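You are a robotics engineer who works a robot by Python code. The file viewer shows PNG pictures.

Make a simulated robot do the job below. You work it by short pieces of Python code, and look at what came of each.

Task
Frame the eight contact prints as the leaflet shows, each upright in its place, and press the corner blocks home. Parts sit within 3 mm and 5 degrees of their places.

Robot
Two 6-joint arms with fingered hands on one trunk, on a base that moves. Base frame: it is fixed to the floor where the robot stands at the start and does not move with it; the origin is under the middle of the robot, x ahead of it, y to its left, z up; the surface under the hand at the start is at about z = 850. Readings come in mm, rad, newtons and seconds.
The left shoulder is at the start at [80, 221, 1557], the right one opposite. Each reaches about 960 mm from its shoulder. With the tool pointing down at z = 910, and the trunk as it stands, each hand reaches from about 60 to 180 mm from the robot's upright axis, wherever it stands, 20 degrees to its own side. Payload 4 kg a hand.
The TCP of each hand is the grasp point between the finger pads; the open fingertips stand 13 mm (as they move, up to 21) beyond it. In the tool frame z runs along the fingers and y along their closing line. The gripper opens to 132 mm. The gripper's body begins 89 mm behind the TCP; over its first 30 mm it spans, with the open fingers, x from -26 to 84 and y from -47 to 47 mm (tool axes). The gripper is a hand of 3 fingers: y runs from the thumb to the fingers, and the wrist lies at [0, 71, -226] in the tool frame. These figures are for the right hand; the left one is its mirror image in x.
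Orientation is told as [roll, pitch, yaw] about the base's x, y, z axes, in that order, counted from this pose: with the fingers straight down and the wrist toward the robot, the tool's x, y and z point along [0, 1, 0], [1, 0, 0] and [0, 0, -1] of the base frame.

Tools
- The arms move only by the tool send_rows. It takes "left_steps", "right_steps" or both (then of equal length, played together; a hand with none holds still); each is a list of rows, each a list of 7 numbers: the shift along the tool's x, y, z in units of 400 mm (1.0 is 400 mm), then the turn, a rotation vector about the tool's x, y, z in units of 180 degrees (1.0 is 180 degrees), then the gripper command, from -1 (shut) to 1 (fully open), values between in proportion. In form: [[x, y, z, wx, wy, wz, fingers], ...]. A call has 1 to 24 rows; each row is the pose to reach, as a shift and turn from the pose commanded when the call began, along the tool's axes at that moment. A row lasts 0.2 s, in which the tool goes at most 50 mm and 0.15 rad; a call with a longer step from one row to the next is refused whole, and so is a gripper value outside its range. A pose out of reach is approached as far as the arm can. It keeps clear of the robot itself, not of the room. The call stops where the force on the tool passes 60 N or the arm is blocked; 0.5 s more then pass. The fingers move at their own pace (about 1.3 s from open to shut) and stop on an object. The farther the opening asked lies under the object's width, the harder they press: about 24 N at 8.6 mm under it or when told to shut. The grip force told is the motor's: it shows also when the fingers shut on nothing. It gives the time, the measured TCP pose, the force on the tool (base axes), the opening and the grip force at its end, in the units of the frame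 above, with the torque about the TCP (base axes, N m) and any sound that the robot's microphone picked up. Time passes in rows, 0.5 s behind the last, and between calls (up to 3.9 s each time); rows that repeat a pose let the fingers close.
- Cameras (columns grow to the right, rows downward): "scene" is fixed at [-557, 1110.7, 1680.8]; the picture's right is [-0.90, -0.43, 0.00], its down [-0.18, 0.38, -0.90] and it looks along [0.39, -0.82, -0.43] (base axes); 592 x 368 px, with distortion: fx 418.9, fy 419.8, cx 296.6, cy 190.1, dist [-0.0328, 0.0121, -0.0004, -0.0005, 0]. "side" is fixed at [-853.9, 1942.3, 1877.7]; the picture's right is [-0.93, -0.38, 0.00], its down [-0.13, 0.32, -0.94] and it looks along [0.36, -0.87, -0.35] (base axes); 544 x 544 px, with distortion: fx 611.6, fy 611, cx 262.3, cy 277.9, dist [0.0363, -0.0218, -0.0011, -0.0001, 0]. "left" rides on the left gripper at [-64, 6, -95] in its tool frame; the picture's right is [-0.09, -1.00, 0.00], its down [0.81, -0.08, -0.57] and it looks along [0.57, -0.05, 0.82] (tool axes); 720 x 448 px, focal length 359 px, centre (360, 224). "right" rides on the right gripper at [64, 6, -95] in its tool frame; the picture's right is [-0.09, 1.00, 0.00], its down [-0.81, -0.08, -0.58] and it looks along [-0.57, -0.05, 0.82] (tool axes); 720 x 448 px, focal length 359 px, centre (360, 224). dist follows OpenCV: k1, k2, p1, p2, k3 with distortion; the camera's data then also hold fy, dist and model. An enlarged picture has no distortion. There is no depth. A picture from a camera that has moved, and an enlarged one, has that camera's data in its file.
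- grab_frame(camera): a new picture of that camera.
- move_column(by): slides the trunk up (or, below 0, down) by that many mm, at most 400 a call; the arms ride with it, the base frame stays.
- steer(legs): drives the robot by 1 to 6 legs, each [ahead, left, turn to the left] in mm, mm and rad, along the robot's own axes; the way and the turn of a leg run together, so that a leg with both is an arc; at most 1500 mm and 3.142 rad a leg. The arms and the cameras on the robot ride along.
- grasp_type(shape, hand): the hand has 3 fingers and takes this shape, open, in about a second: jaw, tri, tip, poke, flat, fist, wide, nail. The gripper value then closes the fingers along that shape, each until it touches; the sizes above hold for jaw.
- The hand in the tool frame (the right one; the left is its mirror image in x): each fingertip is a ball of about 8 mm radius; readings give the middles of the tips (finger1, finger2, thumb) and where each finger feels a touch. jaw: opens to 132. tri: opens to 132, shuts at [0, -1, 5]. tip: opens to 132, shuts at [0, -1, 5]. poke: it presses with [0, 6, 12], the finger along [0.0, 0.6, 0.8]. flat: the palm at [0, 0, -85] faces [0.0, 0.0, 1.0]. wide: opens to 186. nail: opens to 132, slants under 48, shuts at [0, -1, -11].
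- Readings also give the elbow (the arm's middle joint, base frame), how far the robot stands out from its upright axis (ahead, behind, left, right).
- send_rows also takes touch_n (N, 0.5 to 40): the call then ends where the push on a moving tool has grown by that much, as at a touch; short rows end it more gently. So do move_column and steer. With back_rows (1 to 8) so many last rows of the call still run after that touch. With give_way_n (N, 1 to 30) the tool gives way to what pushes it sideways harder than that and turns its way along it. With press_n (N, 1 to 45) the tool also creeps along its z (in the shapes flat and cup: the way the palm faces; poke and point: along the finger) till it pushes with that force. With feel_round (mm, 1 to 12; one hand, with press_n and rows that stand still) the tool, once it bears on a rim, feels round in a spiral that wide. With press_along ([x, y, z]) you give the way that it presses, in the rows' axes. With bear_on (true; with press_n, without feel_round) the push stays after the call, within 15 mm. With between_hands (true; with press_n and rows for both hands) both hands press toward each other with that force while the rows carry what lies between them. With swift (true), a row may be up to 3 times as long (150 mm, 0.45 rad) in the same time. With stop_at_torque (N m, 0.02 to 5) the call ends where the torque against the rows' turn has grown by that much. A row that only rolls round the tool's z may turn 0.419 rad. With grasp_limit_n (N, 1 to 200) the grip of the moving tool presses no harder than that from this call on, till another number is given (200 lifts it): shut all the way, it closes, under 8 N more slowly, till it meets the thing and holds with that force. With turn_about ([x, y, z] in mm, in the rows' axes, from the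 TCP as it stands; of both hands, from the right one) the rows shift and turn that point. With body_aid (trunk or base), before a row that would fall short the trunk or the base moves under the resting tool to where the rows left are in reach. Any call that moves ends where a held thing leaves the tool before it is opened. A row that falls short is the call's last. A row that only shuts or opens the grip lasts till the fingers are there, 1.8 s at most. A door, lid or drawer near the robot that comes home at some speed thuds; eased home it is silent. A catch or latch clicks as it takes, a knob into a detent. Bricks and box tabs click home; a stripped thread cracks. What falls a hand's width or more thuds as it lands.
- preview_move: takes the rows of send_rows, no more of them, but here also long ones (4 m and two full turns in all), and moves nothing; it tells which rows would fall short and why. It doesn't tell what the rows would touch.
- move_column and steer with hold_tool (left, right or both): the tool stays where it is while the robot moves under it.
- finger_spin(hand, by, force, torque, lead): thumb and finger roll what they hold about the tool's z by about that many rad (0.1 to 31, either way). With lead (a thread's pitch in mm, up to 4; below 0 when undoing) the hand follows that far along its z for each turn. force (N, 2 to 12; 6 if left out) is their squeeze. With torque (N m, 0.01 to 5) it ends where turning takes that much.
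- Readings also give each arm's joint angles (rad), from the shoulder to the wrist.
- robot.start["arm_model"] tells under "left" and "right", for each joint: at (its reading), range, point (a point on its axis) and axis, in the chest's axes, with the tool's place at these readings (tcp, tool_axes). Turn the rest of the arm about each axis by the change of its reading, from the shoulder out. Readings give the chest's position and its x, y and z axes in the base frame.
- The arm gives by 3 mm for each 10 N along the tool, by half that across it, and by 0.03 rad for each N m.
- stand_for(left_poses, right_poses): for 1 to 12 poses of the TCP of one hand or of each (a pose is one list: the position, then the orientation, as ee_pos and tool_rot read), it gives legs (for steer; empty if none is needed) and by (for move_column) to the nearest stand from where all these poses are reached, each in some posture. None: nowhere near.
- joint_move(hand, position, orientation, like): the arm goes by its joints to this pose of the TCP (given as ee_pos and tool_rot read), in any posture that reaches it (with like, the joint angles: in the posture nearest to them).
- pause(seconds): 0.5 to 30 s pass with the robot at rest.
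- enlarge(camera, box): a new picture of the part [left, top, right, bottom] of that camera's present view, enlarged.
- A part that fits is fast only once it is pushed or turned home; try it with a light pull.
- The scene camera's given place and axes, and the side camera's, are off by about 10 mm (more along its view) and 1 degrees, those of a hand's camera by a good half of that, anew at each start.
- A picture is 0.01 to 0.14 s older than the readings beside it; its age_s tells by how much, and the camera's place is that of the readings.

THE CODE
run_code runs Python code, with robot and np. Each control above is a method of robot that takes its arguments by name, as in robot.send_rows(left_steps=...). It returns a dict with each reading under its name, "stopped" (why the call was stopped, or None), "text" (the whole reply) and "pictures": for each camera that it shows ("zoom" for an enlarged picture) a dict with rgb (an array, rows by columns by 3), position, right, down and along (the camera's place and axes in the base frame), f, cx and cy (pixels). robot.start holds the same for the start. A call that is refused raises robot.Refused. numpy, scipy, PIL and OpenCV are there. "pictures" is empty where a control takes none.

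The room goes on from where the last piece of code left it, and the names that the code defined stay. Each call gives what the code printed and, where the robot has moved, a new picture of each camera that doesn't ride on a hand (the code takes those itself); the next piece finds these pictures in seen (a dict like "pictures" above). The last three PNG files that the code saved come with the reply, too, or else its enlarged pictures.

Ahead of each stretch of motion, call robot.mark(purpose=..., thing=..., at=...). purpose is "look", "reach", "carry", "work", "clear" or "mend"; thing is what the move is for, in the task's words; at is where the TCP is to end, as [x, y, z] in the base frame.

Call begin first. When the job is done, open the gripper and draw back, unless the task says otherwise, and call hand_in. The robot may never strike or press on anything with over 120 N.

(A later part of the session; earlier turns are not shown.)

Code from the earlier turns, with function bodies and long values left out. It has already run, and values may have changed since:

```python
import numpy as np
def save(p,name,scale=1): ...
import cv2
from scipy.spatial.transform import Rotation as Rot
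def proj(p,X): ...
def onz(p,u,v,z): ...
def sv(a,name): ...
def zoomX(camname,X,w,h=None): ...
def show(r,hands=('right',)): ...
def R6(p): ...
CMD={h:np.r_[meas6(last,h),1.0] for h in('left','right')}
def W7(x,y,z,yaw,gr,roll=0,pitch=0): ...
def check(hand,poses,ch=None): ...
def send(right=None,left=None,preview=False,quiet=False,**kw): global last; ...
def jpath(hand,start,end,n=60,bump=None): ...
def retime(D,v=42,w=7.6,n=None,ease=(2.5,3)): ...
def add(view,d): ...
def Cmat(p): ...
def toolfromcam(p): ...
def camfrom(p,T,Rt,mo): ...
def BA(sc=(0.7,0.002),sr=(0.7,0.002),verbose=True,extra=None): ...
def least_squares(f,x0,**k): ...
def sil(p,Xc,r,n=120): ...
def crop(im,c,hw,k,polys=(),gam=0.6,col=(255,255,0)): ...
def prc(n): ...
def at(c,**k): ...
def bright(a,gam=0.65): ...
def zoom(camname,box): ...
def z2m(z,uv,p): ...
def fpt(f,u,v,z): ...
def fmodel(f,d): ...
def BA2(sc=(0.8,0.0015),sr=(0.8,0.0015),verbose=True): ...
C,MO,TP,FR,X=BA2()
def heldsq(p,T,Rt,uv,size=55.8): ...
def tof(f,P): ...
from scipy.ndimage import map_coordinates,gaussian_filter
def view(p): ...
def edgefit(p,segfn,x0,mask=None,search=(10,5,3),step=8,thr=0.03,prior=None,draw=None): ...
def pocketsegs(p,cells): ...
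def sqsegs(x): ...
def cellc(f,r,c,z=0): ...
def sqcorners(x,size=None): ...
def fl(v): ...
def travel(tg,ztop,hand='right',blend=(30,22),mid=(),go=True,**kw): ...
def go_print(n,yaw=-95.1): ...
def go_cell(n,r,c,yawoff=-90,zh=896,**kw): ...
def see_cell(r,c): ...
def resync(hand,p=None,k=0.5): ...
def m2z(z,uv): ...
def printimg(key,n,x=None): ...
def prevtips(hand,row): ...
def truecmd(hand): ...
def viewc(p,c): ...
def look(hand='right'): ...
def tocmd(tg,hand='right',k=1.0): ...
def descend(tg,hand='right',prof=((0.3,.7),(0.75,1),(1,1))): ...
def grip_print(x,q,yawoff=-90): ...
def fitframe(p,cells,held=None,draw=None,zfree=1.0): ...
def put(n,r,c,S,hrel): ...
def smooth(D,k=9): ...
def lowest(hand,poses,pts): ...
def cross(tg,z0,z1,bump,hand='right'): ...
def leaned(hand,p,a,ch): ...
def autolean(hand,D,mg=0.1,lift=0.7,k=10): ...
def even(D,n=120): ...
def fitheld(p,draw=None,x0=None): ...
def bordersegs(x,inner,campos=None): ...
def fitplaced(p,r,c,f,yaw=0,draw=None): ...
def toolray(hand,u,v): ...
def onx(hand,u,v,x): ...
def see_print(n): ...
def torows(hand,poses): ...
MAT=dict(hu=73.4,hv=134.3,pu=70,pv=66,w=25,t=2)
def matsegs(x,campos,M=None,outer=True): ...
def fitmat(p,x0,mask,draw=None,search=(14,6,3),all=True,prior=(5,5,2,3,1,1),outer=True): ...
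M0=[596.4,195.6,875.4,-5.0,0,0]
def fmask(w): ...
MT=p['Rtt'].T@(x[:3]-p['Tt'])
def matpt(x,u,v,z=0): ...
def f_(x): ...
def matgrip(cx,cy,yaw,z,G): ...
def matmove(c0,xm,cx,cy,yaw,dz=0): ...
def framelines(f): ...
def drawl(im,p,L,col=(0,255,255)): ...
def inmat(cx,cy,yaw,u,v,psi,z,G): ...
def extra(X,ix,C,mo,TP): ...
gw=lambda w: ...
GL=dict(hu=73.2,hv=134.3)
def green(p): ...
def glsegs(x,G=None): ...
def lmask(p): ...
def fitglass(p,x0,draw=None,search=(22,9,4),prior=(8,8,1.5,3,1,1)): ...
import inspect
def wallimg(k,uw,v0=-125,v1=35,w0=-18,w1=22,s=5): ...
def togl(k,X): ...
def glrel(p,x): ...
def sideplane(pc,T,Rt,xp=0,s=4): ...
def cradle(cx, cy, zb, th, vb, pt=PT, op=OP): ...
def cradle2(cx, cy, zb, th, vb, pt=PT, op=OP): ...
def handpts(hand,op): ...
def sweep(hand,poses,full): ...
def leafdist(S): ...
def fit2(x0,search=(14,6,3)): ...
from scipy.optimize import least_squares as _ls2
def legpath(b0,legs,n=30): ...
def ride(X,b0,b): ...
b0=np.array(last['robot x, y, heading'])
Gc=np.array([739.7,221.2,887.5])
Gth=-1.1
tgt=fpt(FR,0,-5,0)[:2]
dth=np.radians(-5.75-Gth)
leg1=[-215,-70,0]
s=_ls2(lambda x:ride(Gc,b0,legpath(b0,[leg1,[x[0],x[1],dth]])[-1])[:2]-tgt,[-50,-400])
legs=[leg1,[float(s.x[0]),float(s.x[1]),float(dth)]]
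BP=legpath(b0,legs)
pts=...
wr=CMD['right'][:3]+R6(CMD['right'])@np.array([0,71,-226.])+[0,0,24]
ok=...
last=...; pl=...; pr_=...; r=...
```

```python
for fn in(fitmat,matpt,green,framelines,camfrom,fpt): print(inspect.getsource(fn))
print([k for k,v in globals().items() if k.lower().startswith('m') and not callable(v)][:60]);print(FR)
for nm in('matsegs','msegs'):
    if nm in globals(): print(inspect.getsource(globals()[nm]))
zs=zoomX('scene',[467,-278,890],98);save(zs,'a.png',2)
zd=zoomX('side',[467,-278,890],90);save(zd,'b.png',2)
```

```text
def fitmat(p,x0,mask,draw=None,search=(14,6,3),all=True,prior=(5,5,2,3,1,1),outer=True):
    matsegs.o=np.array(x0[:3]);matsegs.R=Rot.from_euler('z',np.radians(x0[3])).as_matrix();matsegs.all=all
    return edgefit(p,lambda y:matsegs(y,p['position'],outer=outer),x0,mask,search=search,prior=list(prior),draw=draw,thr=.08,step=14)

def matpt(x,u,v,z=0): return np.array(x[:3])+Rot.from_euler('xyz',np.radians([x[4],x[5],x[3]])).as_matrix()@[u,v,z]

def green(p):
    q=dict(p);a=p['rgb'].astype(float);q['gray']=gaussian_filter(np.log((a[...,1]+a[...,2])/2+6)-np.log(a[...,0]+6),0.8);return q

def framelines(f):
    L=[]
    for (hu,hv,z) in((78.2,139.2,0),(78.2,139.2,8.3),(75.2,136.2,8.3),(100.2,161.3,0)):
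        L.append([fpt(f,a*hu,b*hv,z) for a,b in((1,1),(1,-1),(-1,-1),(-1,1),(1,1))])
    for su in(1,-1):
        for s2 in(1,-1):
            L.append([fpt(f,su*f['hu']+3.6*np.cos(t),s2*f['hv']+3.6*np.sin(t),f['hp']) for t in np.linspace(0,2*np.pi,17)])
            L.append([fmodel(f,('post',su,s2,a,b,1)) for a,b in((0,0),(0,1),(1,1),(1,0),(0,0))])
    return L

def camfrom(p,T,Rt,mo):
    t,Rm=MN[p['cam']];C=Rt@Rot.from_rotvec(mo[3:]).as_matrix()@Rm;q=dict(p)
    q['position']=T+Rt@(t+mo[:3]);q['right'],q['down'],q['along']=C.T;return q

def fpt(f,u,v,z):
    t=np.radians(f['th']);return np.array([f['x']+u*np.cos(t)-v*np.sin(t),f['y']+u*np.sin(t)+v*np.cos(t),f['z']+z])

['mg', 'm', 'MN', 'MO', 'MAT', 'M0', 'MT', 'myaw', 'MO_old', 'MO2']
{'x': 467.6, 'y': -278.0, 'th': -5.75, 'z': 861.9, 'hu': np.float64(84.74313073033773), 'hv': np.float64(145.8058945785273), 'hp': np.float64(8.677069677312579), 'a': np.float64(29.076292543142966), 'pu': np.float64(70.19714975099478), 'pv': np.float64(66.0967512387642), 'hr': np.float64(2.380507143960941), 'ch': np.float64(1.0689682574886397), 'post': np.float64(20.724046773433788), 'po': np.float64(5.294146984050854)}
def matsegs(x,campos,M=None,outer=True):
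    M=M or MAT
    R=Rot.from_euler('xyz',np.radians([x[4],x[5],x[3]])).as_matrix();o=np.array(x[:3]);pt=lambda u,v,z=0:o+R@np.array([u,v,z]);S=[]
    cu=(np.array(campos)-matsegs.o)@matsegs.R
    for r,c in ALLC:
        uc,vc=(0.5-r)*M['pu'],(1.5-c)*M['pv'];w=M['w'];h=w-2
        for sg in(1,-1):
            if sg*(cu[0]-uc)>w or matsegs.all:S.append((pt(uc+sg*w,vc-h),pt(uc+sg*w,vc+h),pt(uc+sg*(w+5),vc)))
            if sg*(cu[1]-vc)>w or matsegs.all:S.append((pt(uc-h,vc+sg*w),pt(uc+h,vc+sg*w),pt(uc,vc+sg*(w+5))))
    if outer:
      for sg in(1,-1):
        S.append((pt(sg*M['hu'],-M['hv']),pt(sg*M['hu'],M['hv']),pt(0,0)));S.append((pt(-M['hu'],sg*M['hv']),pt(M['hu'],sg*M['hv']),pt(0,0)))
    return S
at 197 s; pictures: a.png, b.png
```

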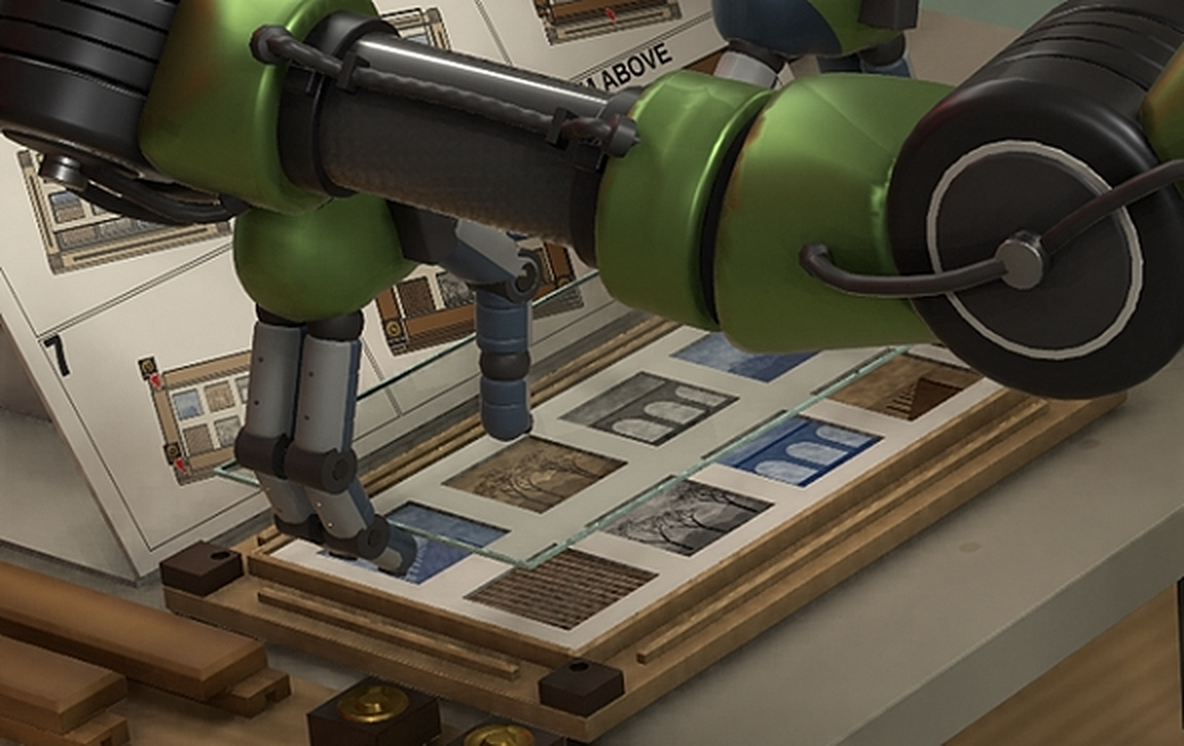

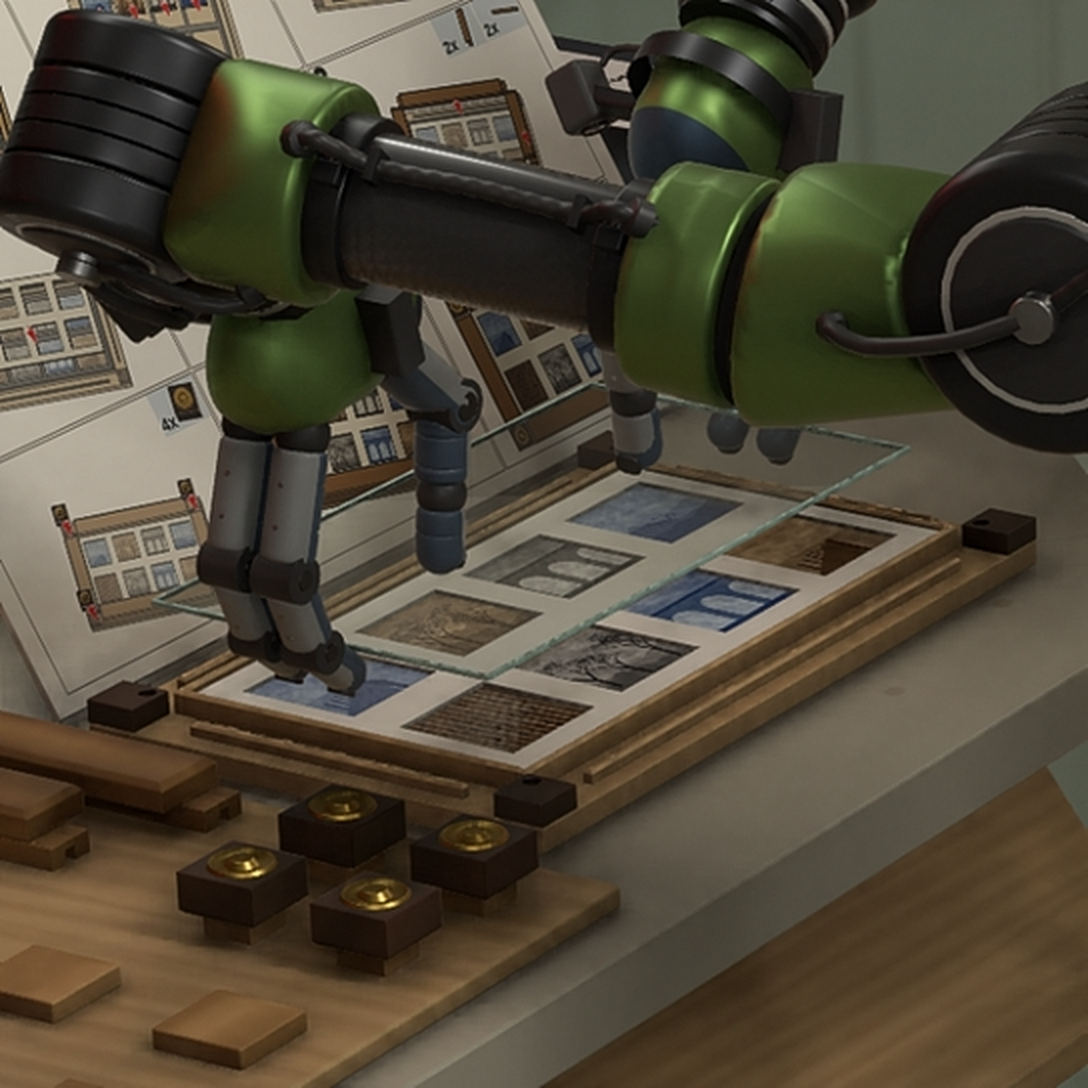

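```python
print(MAT,MT,M0)
MTRUE=np.array([*fpt(FR,-1,0,6.6),-5.85,0,0])
def xf(x):return Rot.from_euler('xyz',np.radians([x[4],x[5],x[3]])).as_matrix(),np.array(x[:3])
def recam(p,xfit,xtrue):
    Rf,tf=xf(xfit);Rt_,tt=xf(xtrue);A=Rt_@Rf.T;q=dict(p)
    q['position']=tt+A@(np.array(p['position'])-tf)
    for k in('right','down','along'):q[k]=A@np.array(p[k])
    if 'Tt' in p:q['Tt']=tt+A@(p['Tt']-tf);q['Rtt']=A@p['Rtt']
    return q
def prepfix(z):
    q={k:(np.array(v,float) if k in('position','right','down','along') else v) for k,v in z.items()}
    q['gray']=gaussian_filter(np.log(z['rgb'].astype(float).mean(2)+8),0.8);return q
FX={}
def matcam(p,x0=None,fixed=None,draw=None):
    if fixed:
        x,info=fitmat(p,FX.get(fixed,x0),None,draw,search=(5,3,2),prior=(20,20,.05,2,.1,.1),outer=False);FX[fixed]=x
    else: x,info=fitmat(p,MTRUE if x0 is None else x0,lmask(p),draw,search=(25,10,4,3),prior=(8,8,3,2,1,1),outer=False)
    print('  mat',fixed or p['cam'],np.round(x-MTRUE,2),info);return recam(p,x,MTRUE)
zs=prepfix(zs);zd=prepfix(zd)
def seed(z,uv):
    X=onz(z,uv[0]/2,uv[1]/2,MTRUE[2]);c=matpt(MTRUE,-0.5*MAT['pu']-MAT['w'],1.5*MAT['pv']+MAT['w']);x=MTRUE.copy();x[:2]+=(X-c)[:2];return x
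ds=zs['rgb'].copy();dd=zd['rgb'].copy();dl=np.asarray(pl['rgb']).astype(np.uint8).copy()
CS=matcam(zs,seed(zs,(565,631)),'scene',ds);CD=matcam(zd,seed(zd,(511,756)),'side',dd)
CL=matcam(pl,draw=dl);CR=matcam(pr_)
sv(cv2.resize(ds,None,fx=2,fy=2),'a.png');sv(cv2.resize(dd,None,fx=2,fy=2),'b.png');sv(dl,'c.png')
```

```text
{'hu': 73.4, 'hv': 134.3, 'pu': 69.9, 'pv': 65.95, 'w': 24.9, 't': 2} [-0.12537929 -4.99771255  2.16036663] [596.4, 195.6, 875.4, -5.0, 0, 0]
  mat scene [-37.84  13.49  -0.     0.41   0.43   0.66] (87, 0.48, 0.98)
  mat side [-16.72   5.58  -0.    -0.32   0.22  -0.06] (94, 0.18, 0.97)
  mat left [ 0.15  1.21  0.09  0.1   0.38 -0.1 ] (249, 0.18, 0.98)
  mat right [ 0.57 -1.02  0.08  0.06  0.1  -0.13] (288, 0.3, 1.0)
at 197 s; pictures: a.png, b.png, c.png
```

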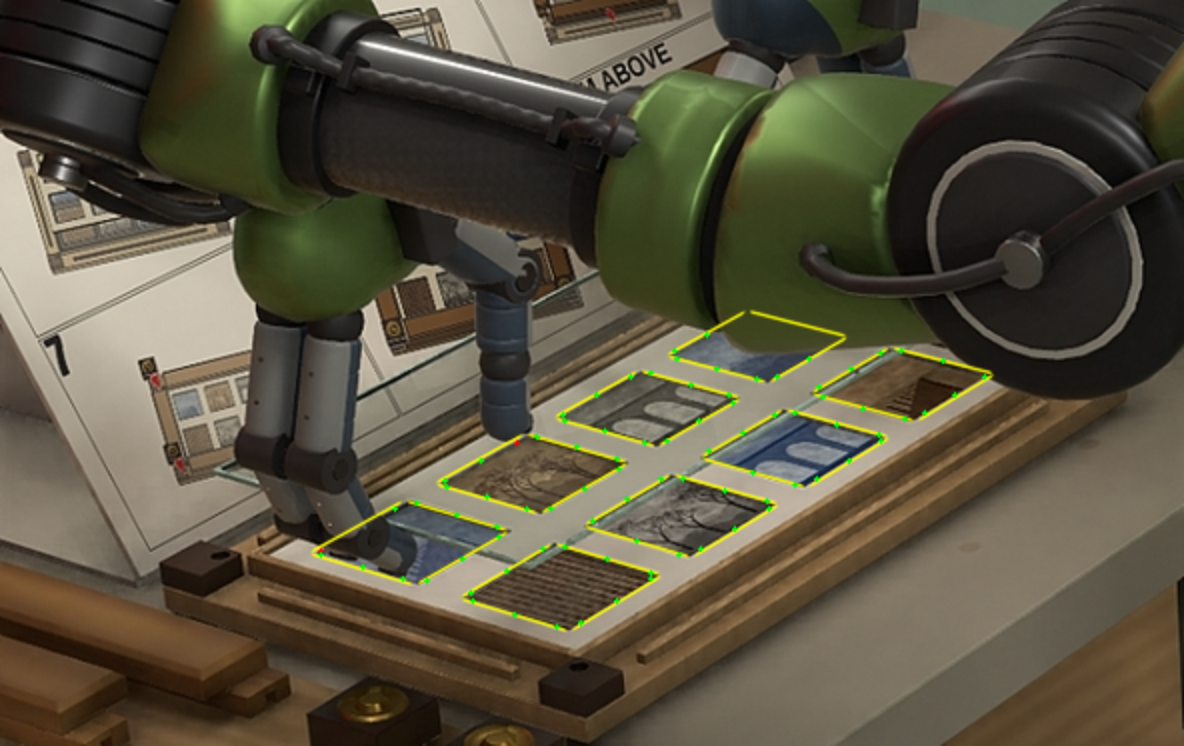

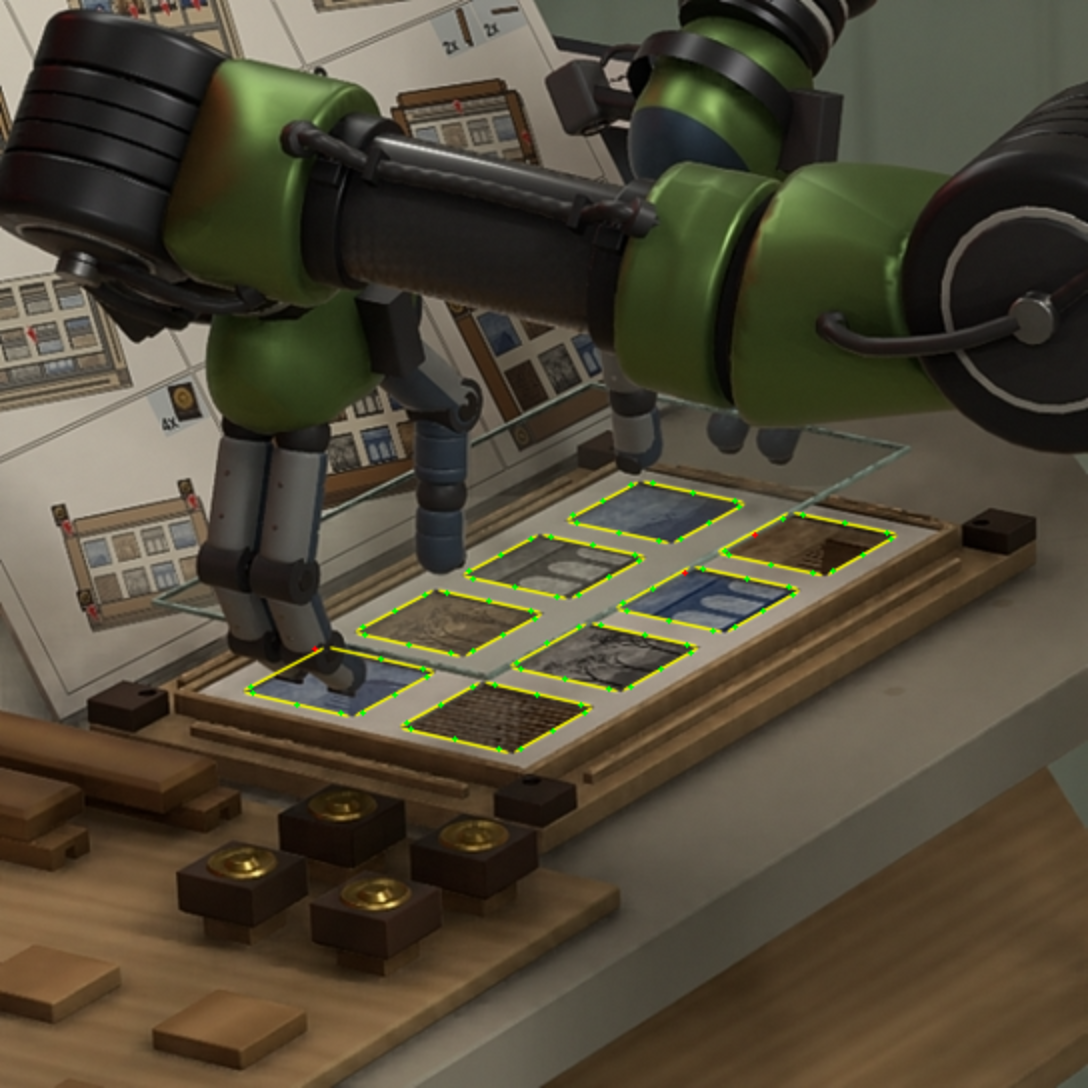

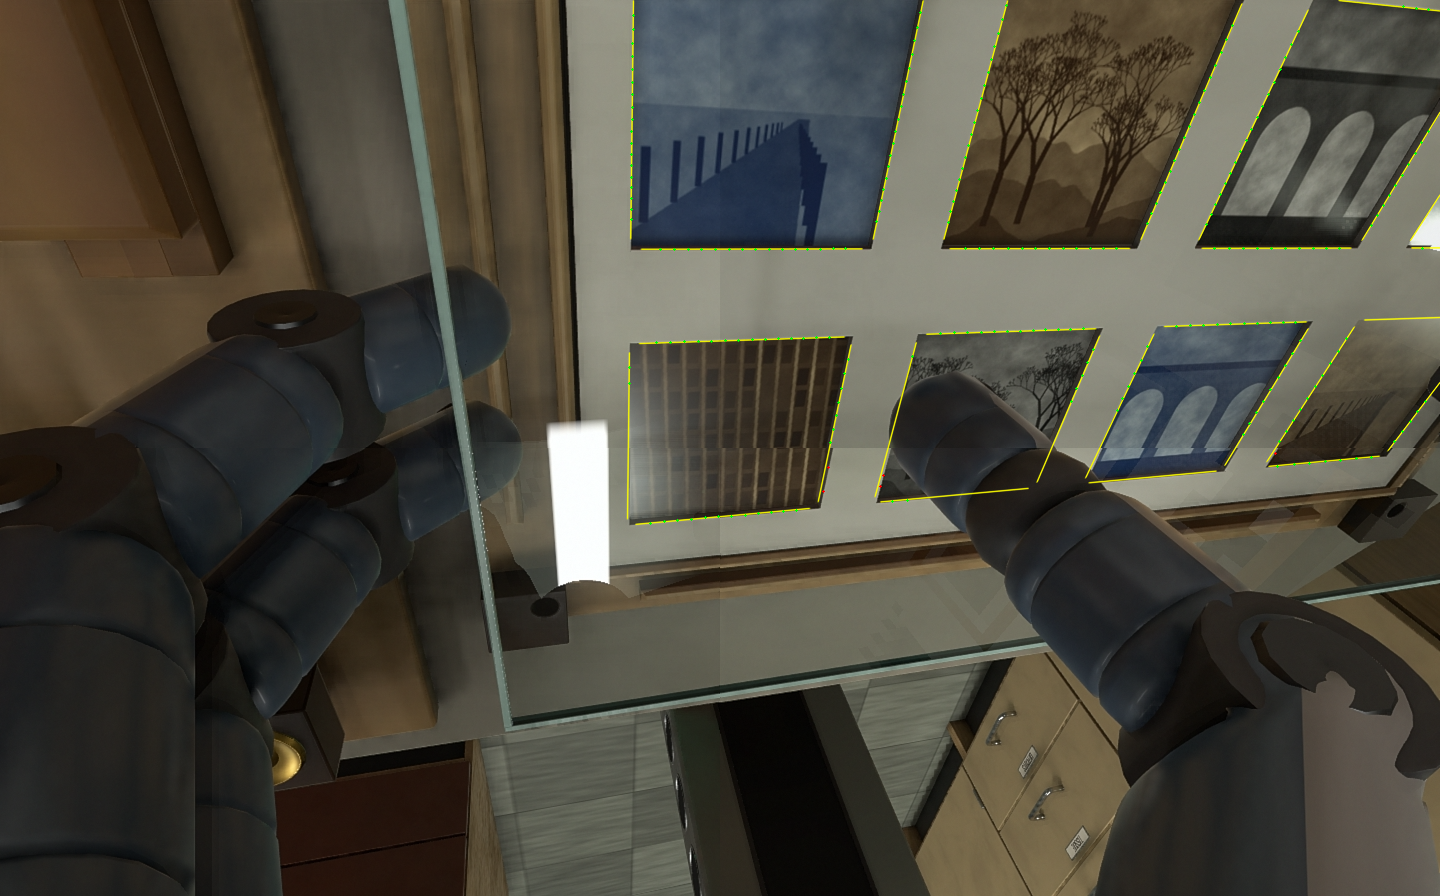

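```python
def globs(p,x,mode,sr,mask=None,step=10):
    a=np.asarray(p['rgb']).astype(float);H,W=a.shape[:2]
    G=gaussian_filter(np.log(a[...,1]+6)-np.log(a[...,0]+6),.7);obs=[]
    hu,hv,w=(GL['hu'],GL['hv'],0) if mode=='step' else (GL['hu']-.5,GL['hv']-.5,-1.1)
    Rg,tg_=xf(x)
    for ax in(0,1):
        for sg in(1,-1):
            A=np.array([sg*hu,-hv,w]) if ax==0 else np.array([-hu,sg*hv,w]);B=np.array([sg*hu,hv,w]) if ax==0 else np.array([hu,sg*hv,w])
            for t in np.linspace(.03,.97,70 if ax==0 else 45):
                L=A+(B-A)*t;X=tg_+Rg@L
                if (X-p['position'])@p['along']<25:continue
                q,q2,q3=proj(p,[X,tg_+Rg@(L+(B-A)*.01),tg_+Rg@(L*.97)]);tn=(q2-q)/np.linalg.norm(q2-q);n=np.array([-tn[1],tn[0]]);n*=np.sign(n@(q3-q))
                o=np.arange(-sr-4,sr+4.01,.5);e=np.array([q+n*o[0],q+n*o[-1]])
                if e.min()<3 or e[:,0].max()>W-4 or e[:,1].max()>H-4:continue
                if mask is not None and mask[e[:,1].astype(int),e[:,0].astype(int)].any():continue
                pf=np.mean([map_coordinates(G,[q[1]+n[1]*o+tn[1]*k,q[0]+n[0]*o+tn[0]*k],order=1) for k in(-2,0,2)],0)
                if mode=='step':gr=(pf[2:]-pf[:-2])[7:-7];oo=o[8:-8];thr=.035
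                else:gr=pf[8:-8]-np.maximum(pf[:-16],pf[16:])*.5-(pf[:-16]+pf[16:])*.25;oo=o[8:-8];thr=.06
                j=np.argmax(gr)
                if j in(0,len(gr)-1) or gr[j]<thr:continue
                den=gr[j-1]-2*gr[j]+gr[j+1];obs.append((L,q+n*(oo[j]+(.25*(gr[j-1]-gr[j+1])/den if den<0 else 0)),n,ax*2+(sg<0)))
    return obs
def glassjoint(cams,x0,srs=((14,4),(6,2.5),(3,2)),zp=3):
    x=np.array(x0,float);ms=[lmask(c) if m=='step' else None for c,m in cams]
    for sr in srs:
        O=[globs(c,x,m,sr[m!='step'],mk) for (c,m),mk in zip(cams,ms)]
        def res(y):
            Rg,t_=xf(y);return [((proj(c,t_+np.array([o[0] for o in ob])@Rg.T)-np.array([o[1] for o in ob]))*np.array([o[2] for o in ob])).sum(1)*(.5 if m=='step' else 1) if ob else np.zeros(0) for (c,m),ob in zip(cams,O)]
        x=_ls2(lambda y:np.r_[np.concatenate(res(y)),(y-x0)/np.array([10,10,zp,2,1,1])],x,loss='soft_l1',f_scale=.4).x
    ims=[]
    for (c,m),ob,e in zip(cams,O,res(x)):
        ids=np.array([o[3] for o in ob]);print('  ',m,[(['far','near','left','right'][i],int((ids==i).sum()),round(float(np.median(e[ids==i])),2)) for i in range(4) if (ids==i).any()])
        d=np.asarray(c['rgb']).astype(np.uint8).copy()
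        for o,e_ in zip(ob,e):cv2.circle(d,tuple(np.round(o[1]).astype(int).tolist()),1 if m!='step' else 2,(0,255,0) if abs(e_)<1 else (255,0,0),-1)
        ims.append(d)
    print('glass',np.round(x,2),'in frame u,v',np.round(tof(FR,x[:3]),2),'turn',round(x[3]-FR['th'],2));return x,ims
gx,ims=glassjoint([(CL,'step'),(CR,'step'),(CS,'ridge'),(CD,'ridge')],np.array([469,-258,911.5,-5.6,.3,0]))
sv(cv2.resize(ims[2],None,fx=2,fy=2),'a.png');sv(cv2.resize(ims[3],None,fx=2,fy=2),'b.png');sv(ims[1],'c.png')
def tipsF(c):return np.round([tof(FR,c['Tt']+c['Rtt']@t) for t in c['tips']],1).tolist()
print(tipsF(CL),tipsF(CR))
```

```text
   step [('near', 36, -0.04), ('left', 25, -0.03)]
   step [('near', 4, 1.12)]
   ridge [('far', 1, -1.61), ('near', 45, -0.13), ('left', 9, 1.29), ('right', 2, -1.6)]
   ridge [('far', 37, -0.06), ('near', 66, 0.03), ('left', 26, -0.25), ('right', 17, -0.51)]
glass [ 468.57 -258.19  911.04   -5.65    0.41   -0.25] in frame u,v [-1.02 19.81 49.14] turn 0.1
[[9.9, 153.1, 38.9], [-13.2, 153.2, 39.2], [-1.8, 80.8, 57.5]] [[10.3, -115.6, 39.8], [-13.5, -114.8, 38.8], [-0.5, -43.7, 57.6]]
at 197 s; pictures: a.png, b.png, c.png
```

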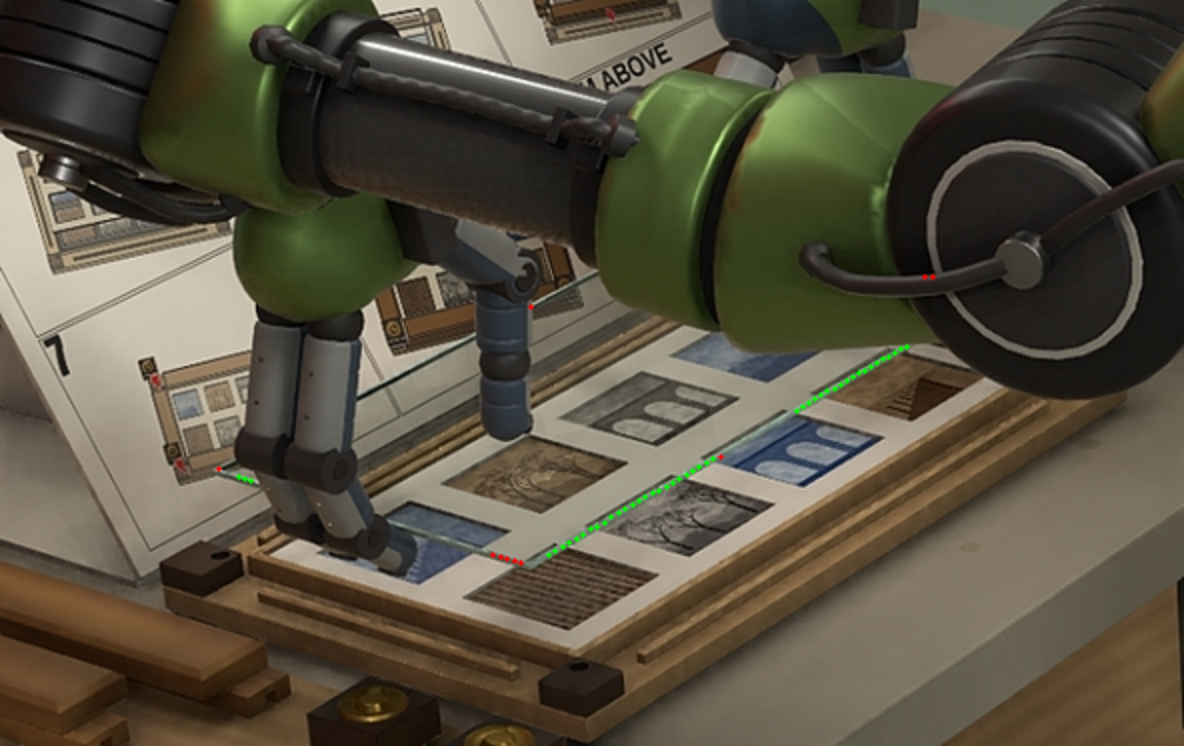

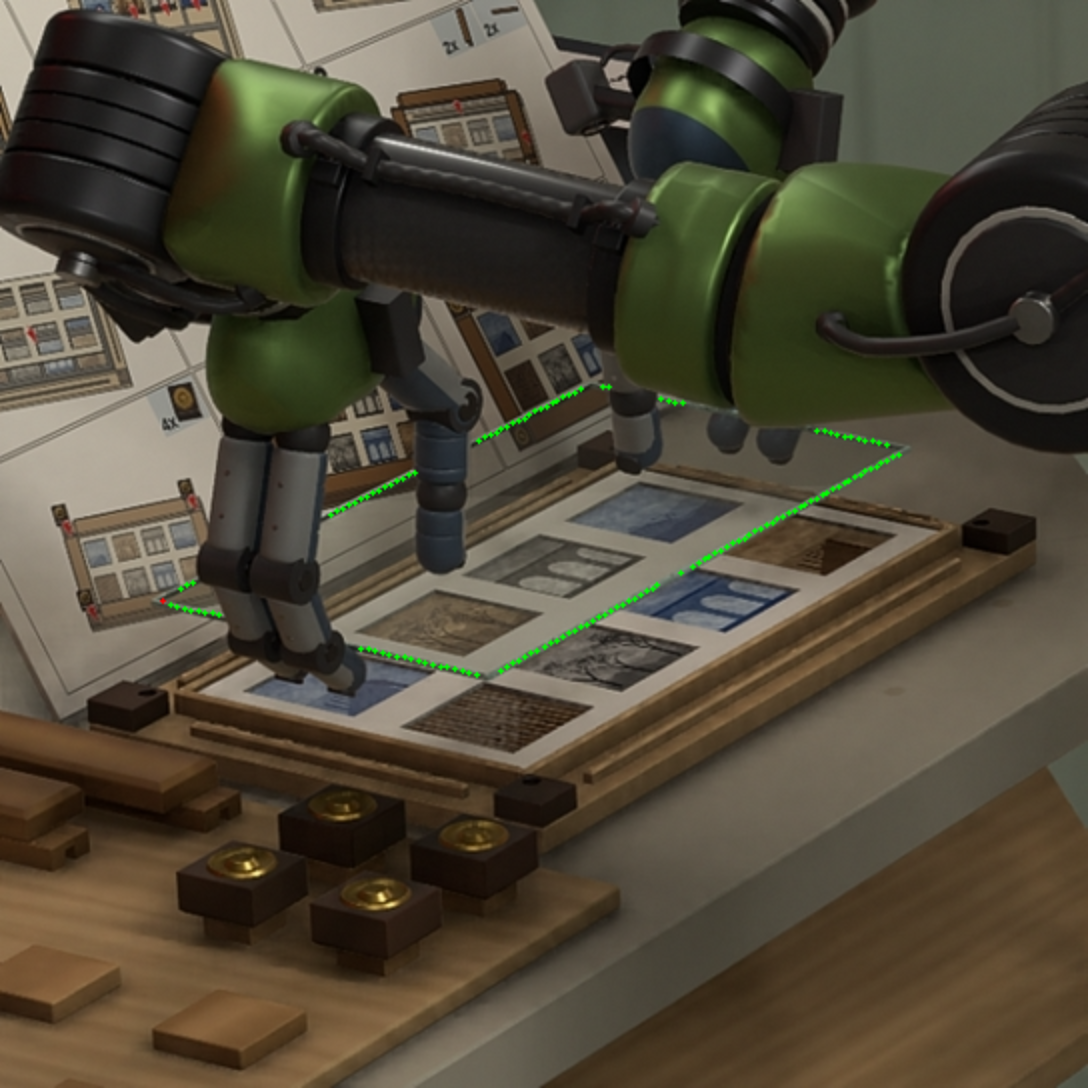

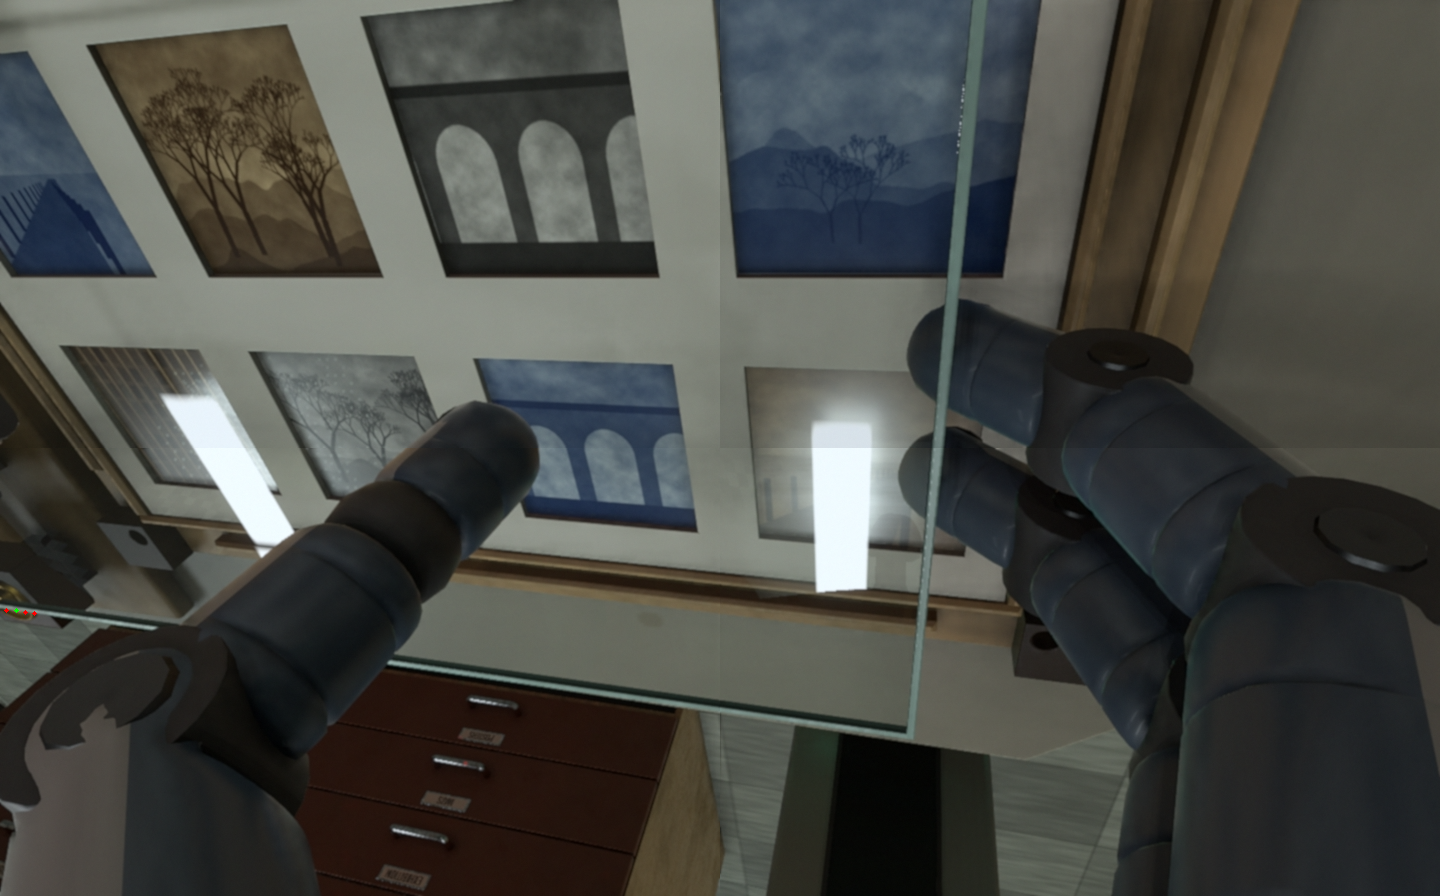

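```python
def fvec(du,dv,dw):return fpt(FR,du,dv,dw)-fpt(FR,0,0,0)
def both(dL,dR,n,**kw):
    s=np.cumsum(np.minimum(1,np.minimum((np.arange(n)+.5)/2,(n-np.arange(n)-.5)/2.5)));s/=s[-1]
    P_={h:[np.r_[CMD[h][:3]+fvec(*d_)*t,CMD[h][3:]] for t in s] for h,d_ in(('left',dL),('right',dR))}
    print(check('left',P_['left'][-1:]),check('right',P_['right'][-1:]))
    r=send(**P_,**kw)
    if 'press_n' in kw or r['stopped']:
        for h in P_:truecmd(h)
    return r
def measure(x0):
    global pl,pr_,CL,CR,CS,CD
    pl=look('left');pr_=look('right');zs=prepfix(zoomX('scene',[467,-278,890],98));zd=prepfix(zoomX('side',[467,-278,890],90))
    CS=recam(zs,FX['scene'],MTRUE);CD=recam(zd,FX['side'],MTRUE);CL=matcam(pl);CR=matcam(pr_)
    x,ims=glassjoint([(CL,'step'),(CR,'step'),(CS,'ridge'),(CD,'ridge')],np.array(x0,float))
    for c,im in((CL,ims[0]),(CR,ims[1])):
        for A,B,_ in glsegs(x):
            Q=np.linspace(A,B,30);Q=Q[(Q-c['position'])@c['along']>25]
            for q in proj(c,Q):
                if np.abs(q).max()<3000:cv2.circle(im,tuple(np.round(q).astype(int).tolist()),1,(255,255,0),-1)
    sv(ims[0],'a.png');sv(ims[1],'b.png');sv(cv2.resize(ims[3],None,fx=2,fy=2),'c.png')
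    print('tips',tipsF(CL),tipsF(CR));return x
r=both((1,-26.5,-14),(1,-26.5,-16.5),10,press_n=4,between_hands=True)
gx=measure([*fpt(FR,0,-6.7,34),-5.65,.9,-.2])
```

```text
0.34/0.49 0.46/0.96
right meas-cmd [ 1.19  0.71 -0.47 -0.    0.26 -0.23]
left meas-cmd [ 0.22 -0.19  1.04  0.06  0.59  0.15]
t 200.0 stopped None chest [-264.9, -318.1, 1314.1] base [-269.0, -317.7, -0.082]
  right [458.8, -383.1, 899.4] [  0.23  13.35 -96.14] F [-0.3, -4.1, -0.7] M [0.16, -0.04, -0.01] w 59.2 gf 0.0
   tips [[12.3, 37.6, 4.1], [-12.1, 37.3, 4.6], [0.4, -36.9, 3.9]] q [-0.141, 0.841, 0.0, 0.878, 0.913, -1.518, 1.787]
  left [477.6, -185.8, 902.1] [ 0.06 13.58 84.11] F [0.6, 3.6, 0.3] M [-0.18, -0.01, 0.0] w 58.1 gf 0.0
   tips [[-11.0, 36.8, 4.7], [12.4, 38.5, 5.0], [0.4, -37.9, 4.0]] q [0.14, 0.894, 0.0, 0.785, 0.942, -1.765, 1.557]
  * left_touch [[-11.8, 35.5, -4.4], [11.8, 35.9, -3.0], [-1.7, -40.8, 14.3]]
  * right_touch [[10.9, 34.2, -1.3], [-11.9, 35.8, -0.5], [0.7, -41.3, 13.7]]
  * left joints allow a turn about the tool's z of [0.349, -1.396]
  * right joints allow a turn about the tool's z of [1.047, -0.524]
truecmd [ 477.31 -186.14  901.22    0.01   12.99   83.97] was [ 477.38 -185.61  901.06    0.     12.99   83.96] rms 0.27
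truecmd [ 457.72 -382.96  899.08    0.23   13.09  -95.92] was [ 457.61 -383.81  899.87    0.23   13.09  -95.91] rms 0.25
L70 read-cmd [0.3 0.3 0.9] [-10.1   1.9   2.2] cam-cmd [-1.3  2.4  0. ] [-10.    3.5   3.1]
R71 read-cmd [ 1.1 -0.1  0.3] [ 4.5 -0.5 -3.9] cam-cmd [-0.1 -0.3  1.1] [ 5.7  2.7 -5.8]
  mat left [ 0.11  0.5   0.8   0.2   0.24 -0.21] (284, 0.12, 1.0)
  mat right [ 0.69  0.11  0.68  0.08 -0.02 -0.08] (254, 0.18, 1.0)
   step [('near', 33, -0.14), ('left', 25, 0.42)]
   step [('near', 16, 0.23), ('right', 26, 0.57)]
   ridge [('far', 3, -1.75), ('near', 48, -0.47), ('left', 15, 0.53), ('right', 6, 0.66)]
   ridge [('far', 38, -0.1), ('near', 57, 0.23), ('left', 24, -0.53), ('right', 26, -0.41)]
glass [ 467.11 -283.34  896.06   -5.69    0.81   -0.17] in frame u,v [ 0.05 -5.37 34.16] turn 0.06
tips [[11.4, 127.7, 25.1], [-12.0, 129.5, 24.6], [-0.3, 55.4, 43.7]] [[12.3, -141.5, 24.4], [-12.1, -140.9, 24.0], [1.1, -69.0, 41.8]]
at 200 s; pictures: scene, side, a.png, b.png, c.png
```

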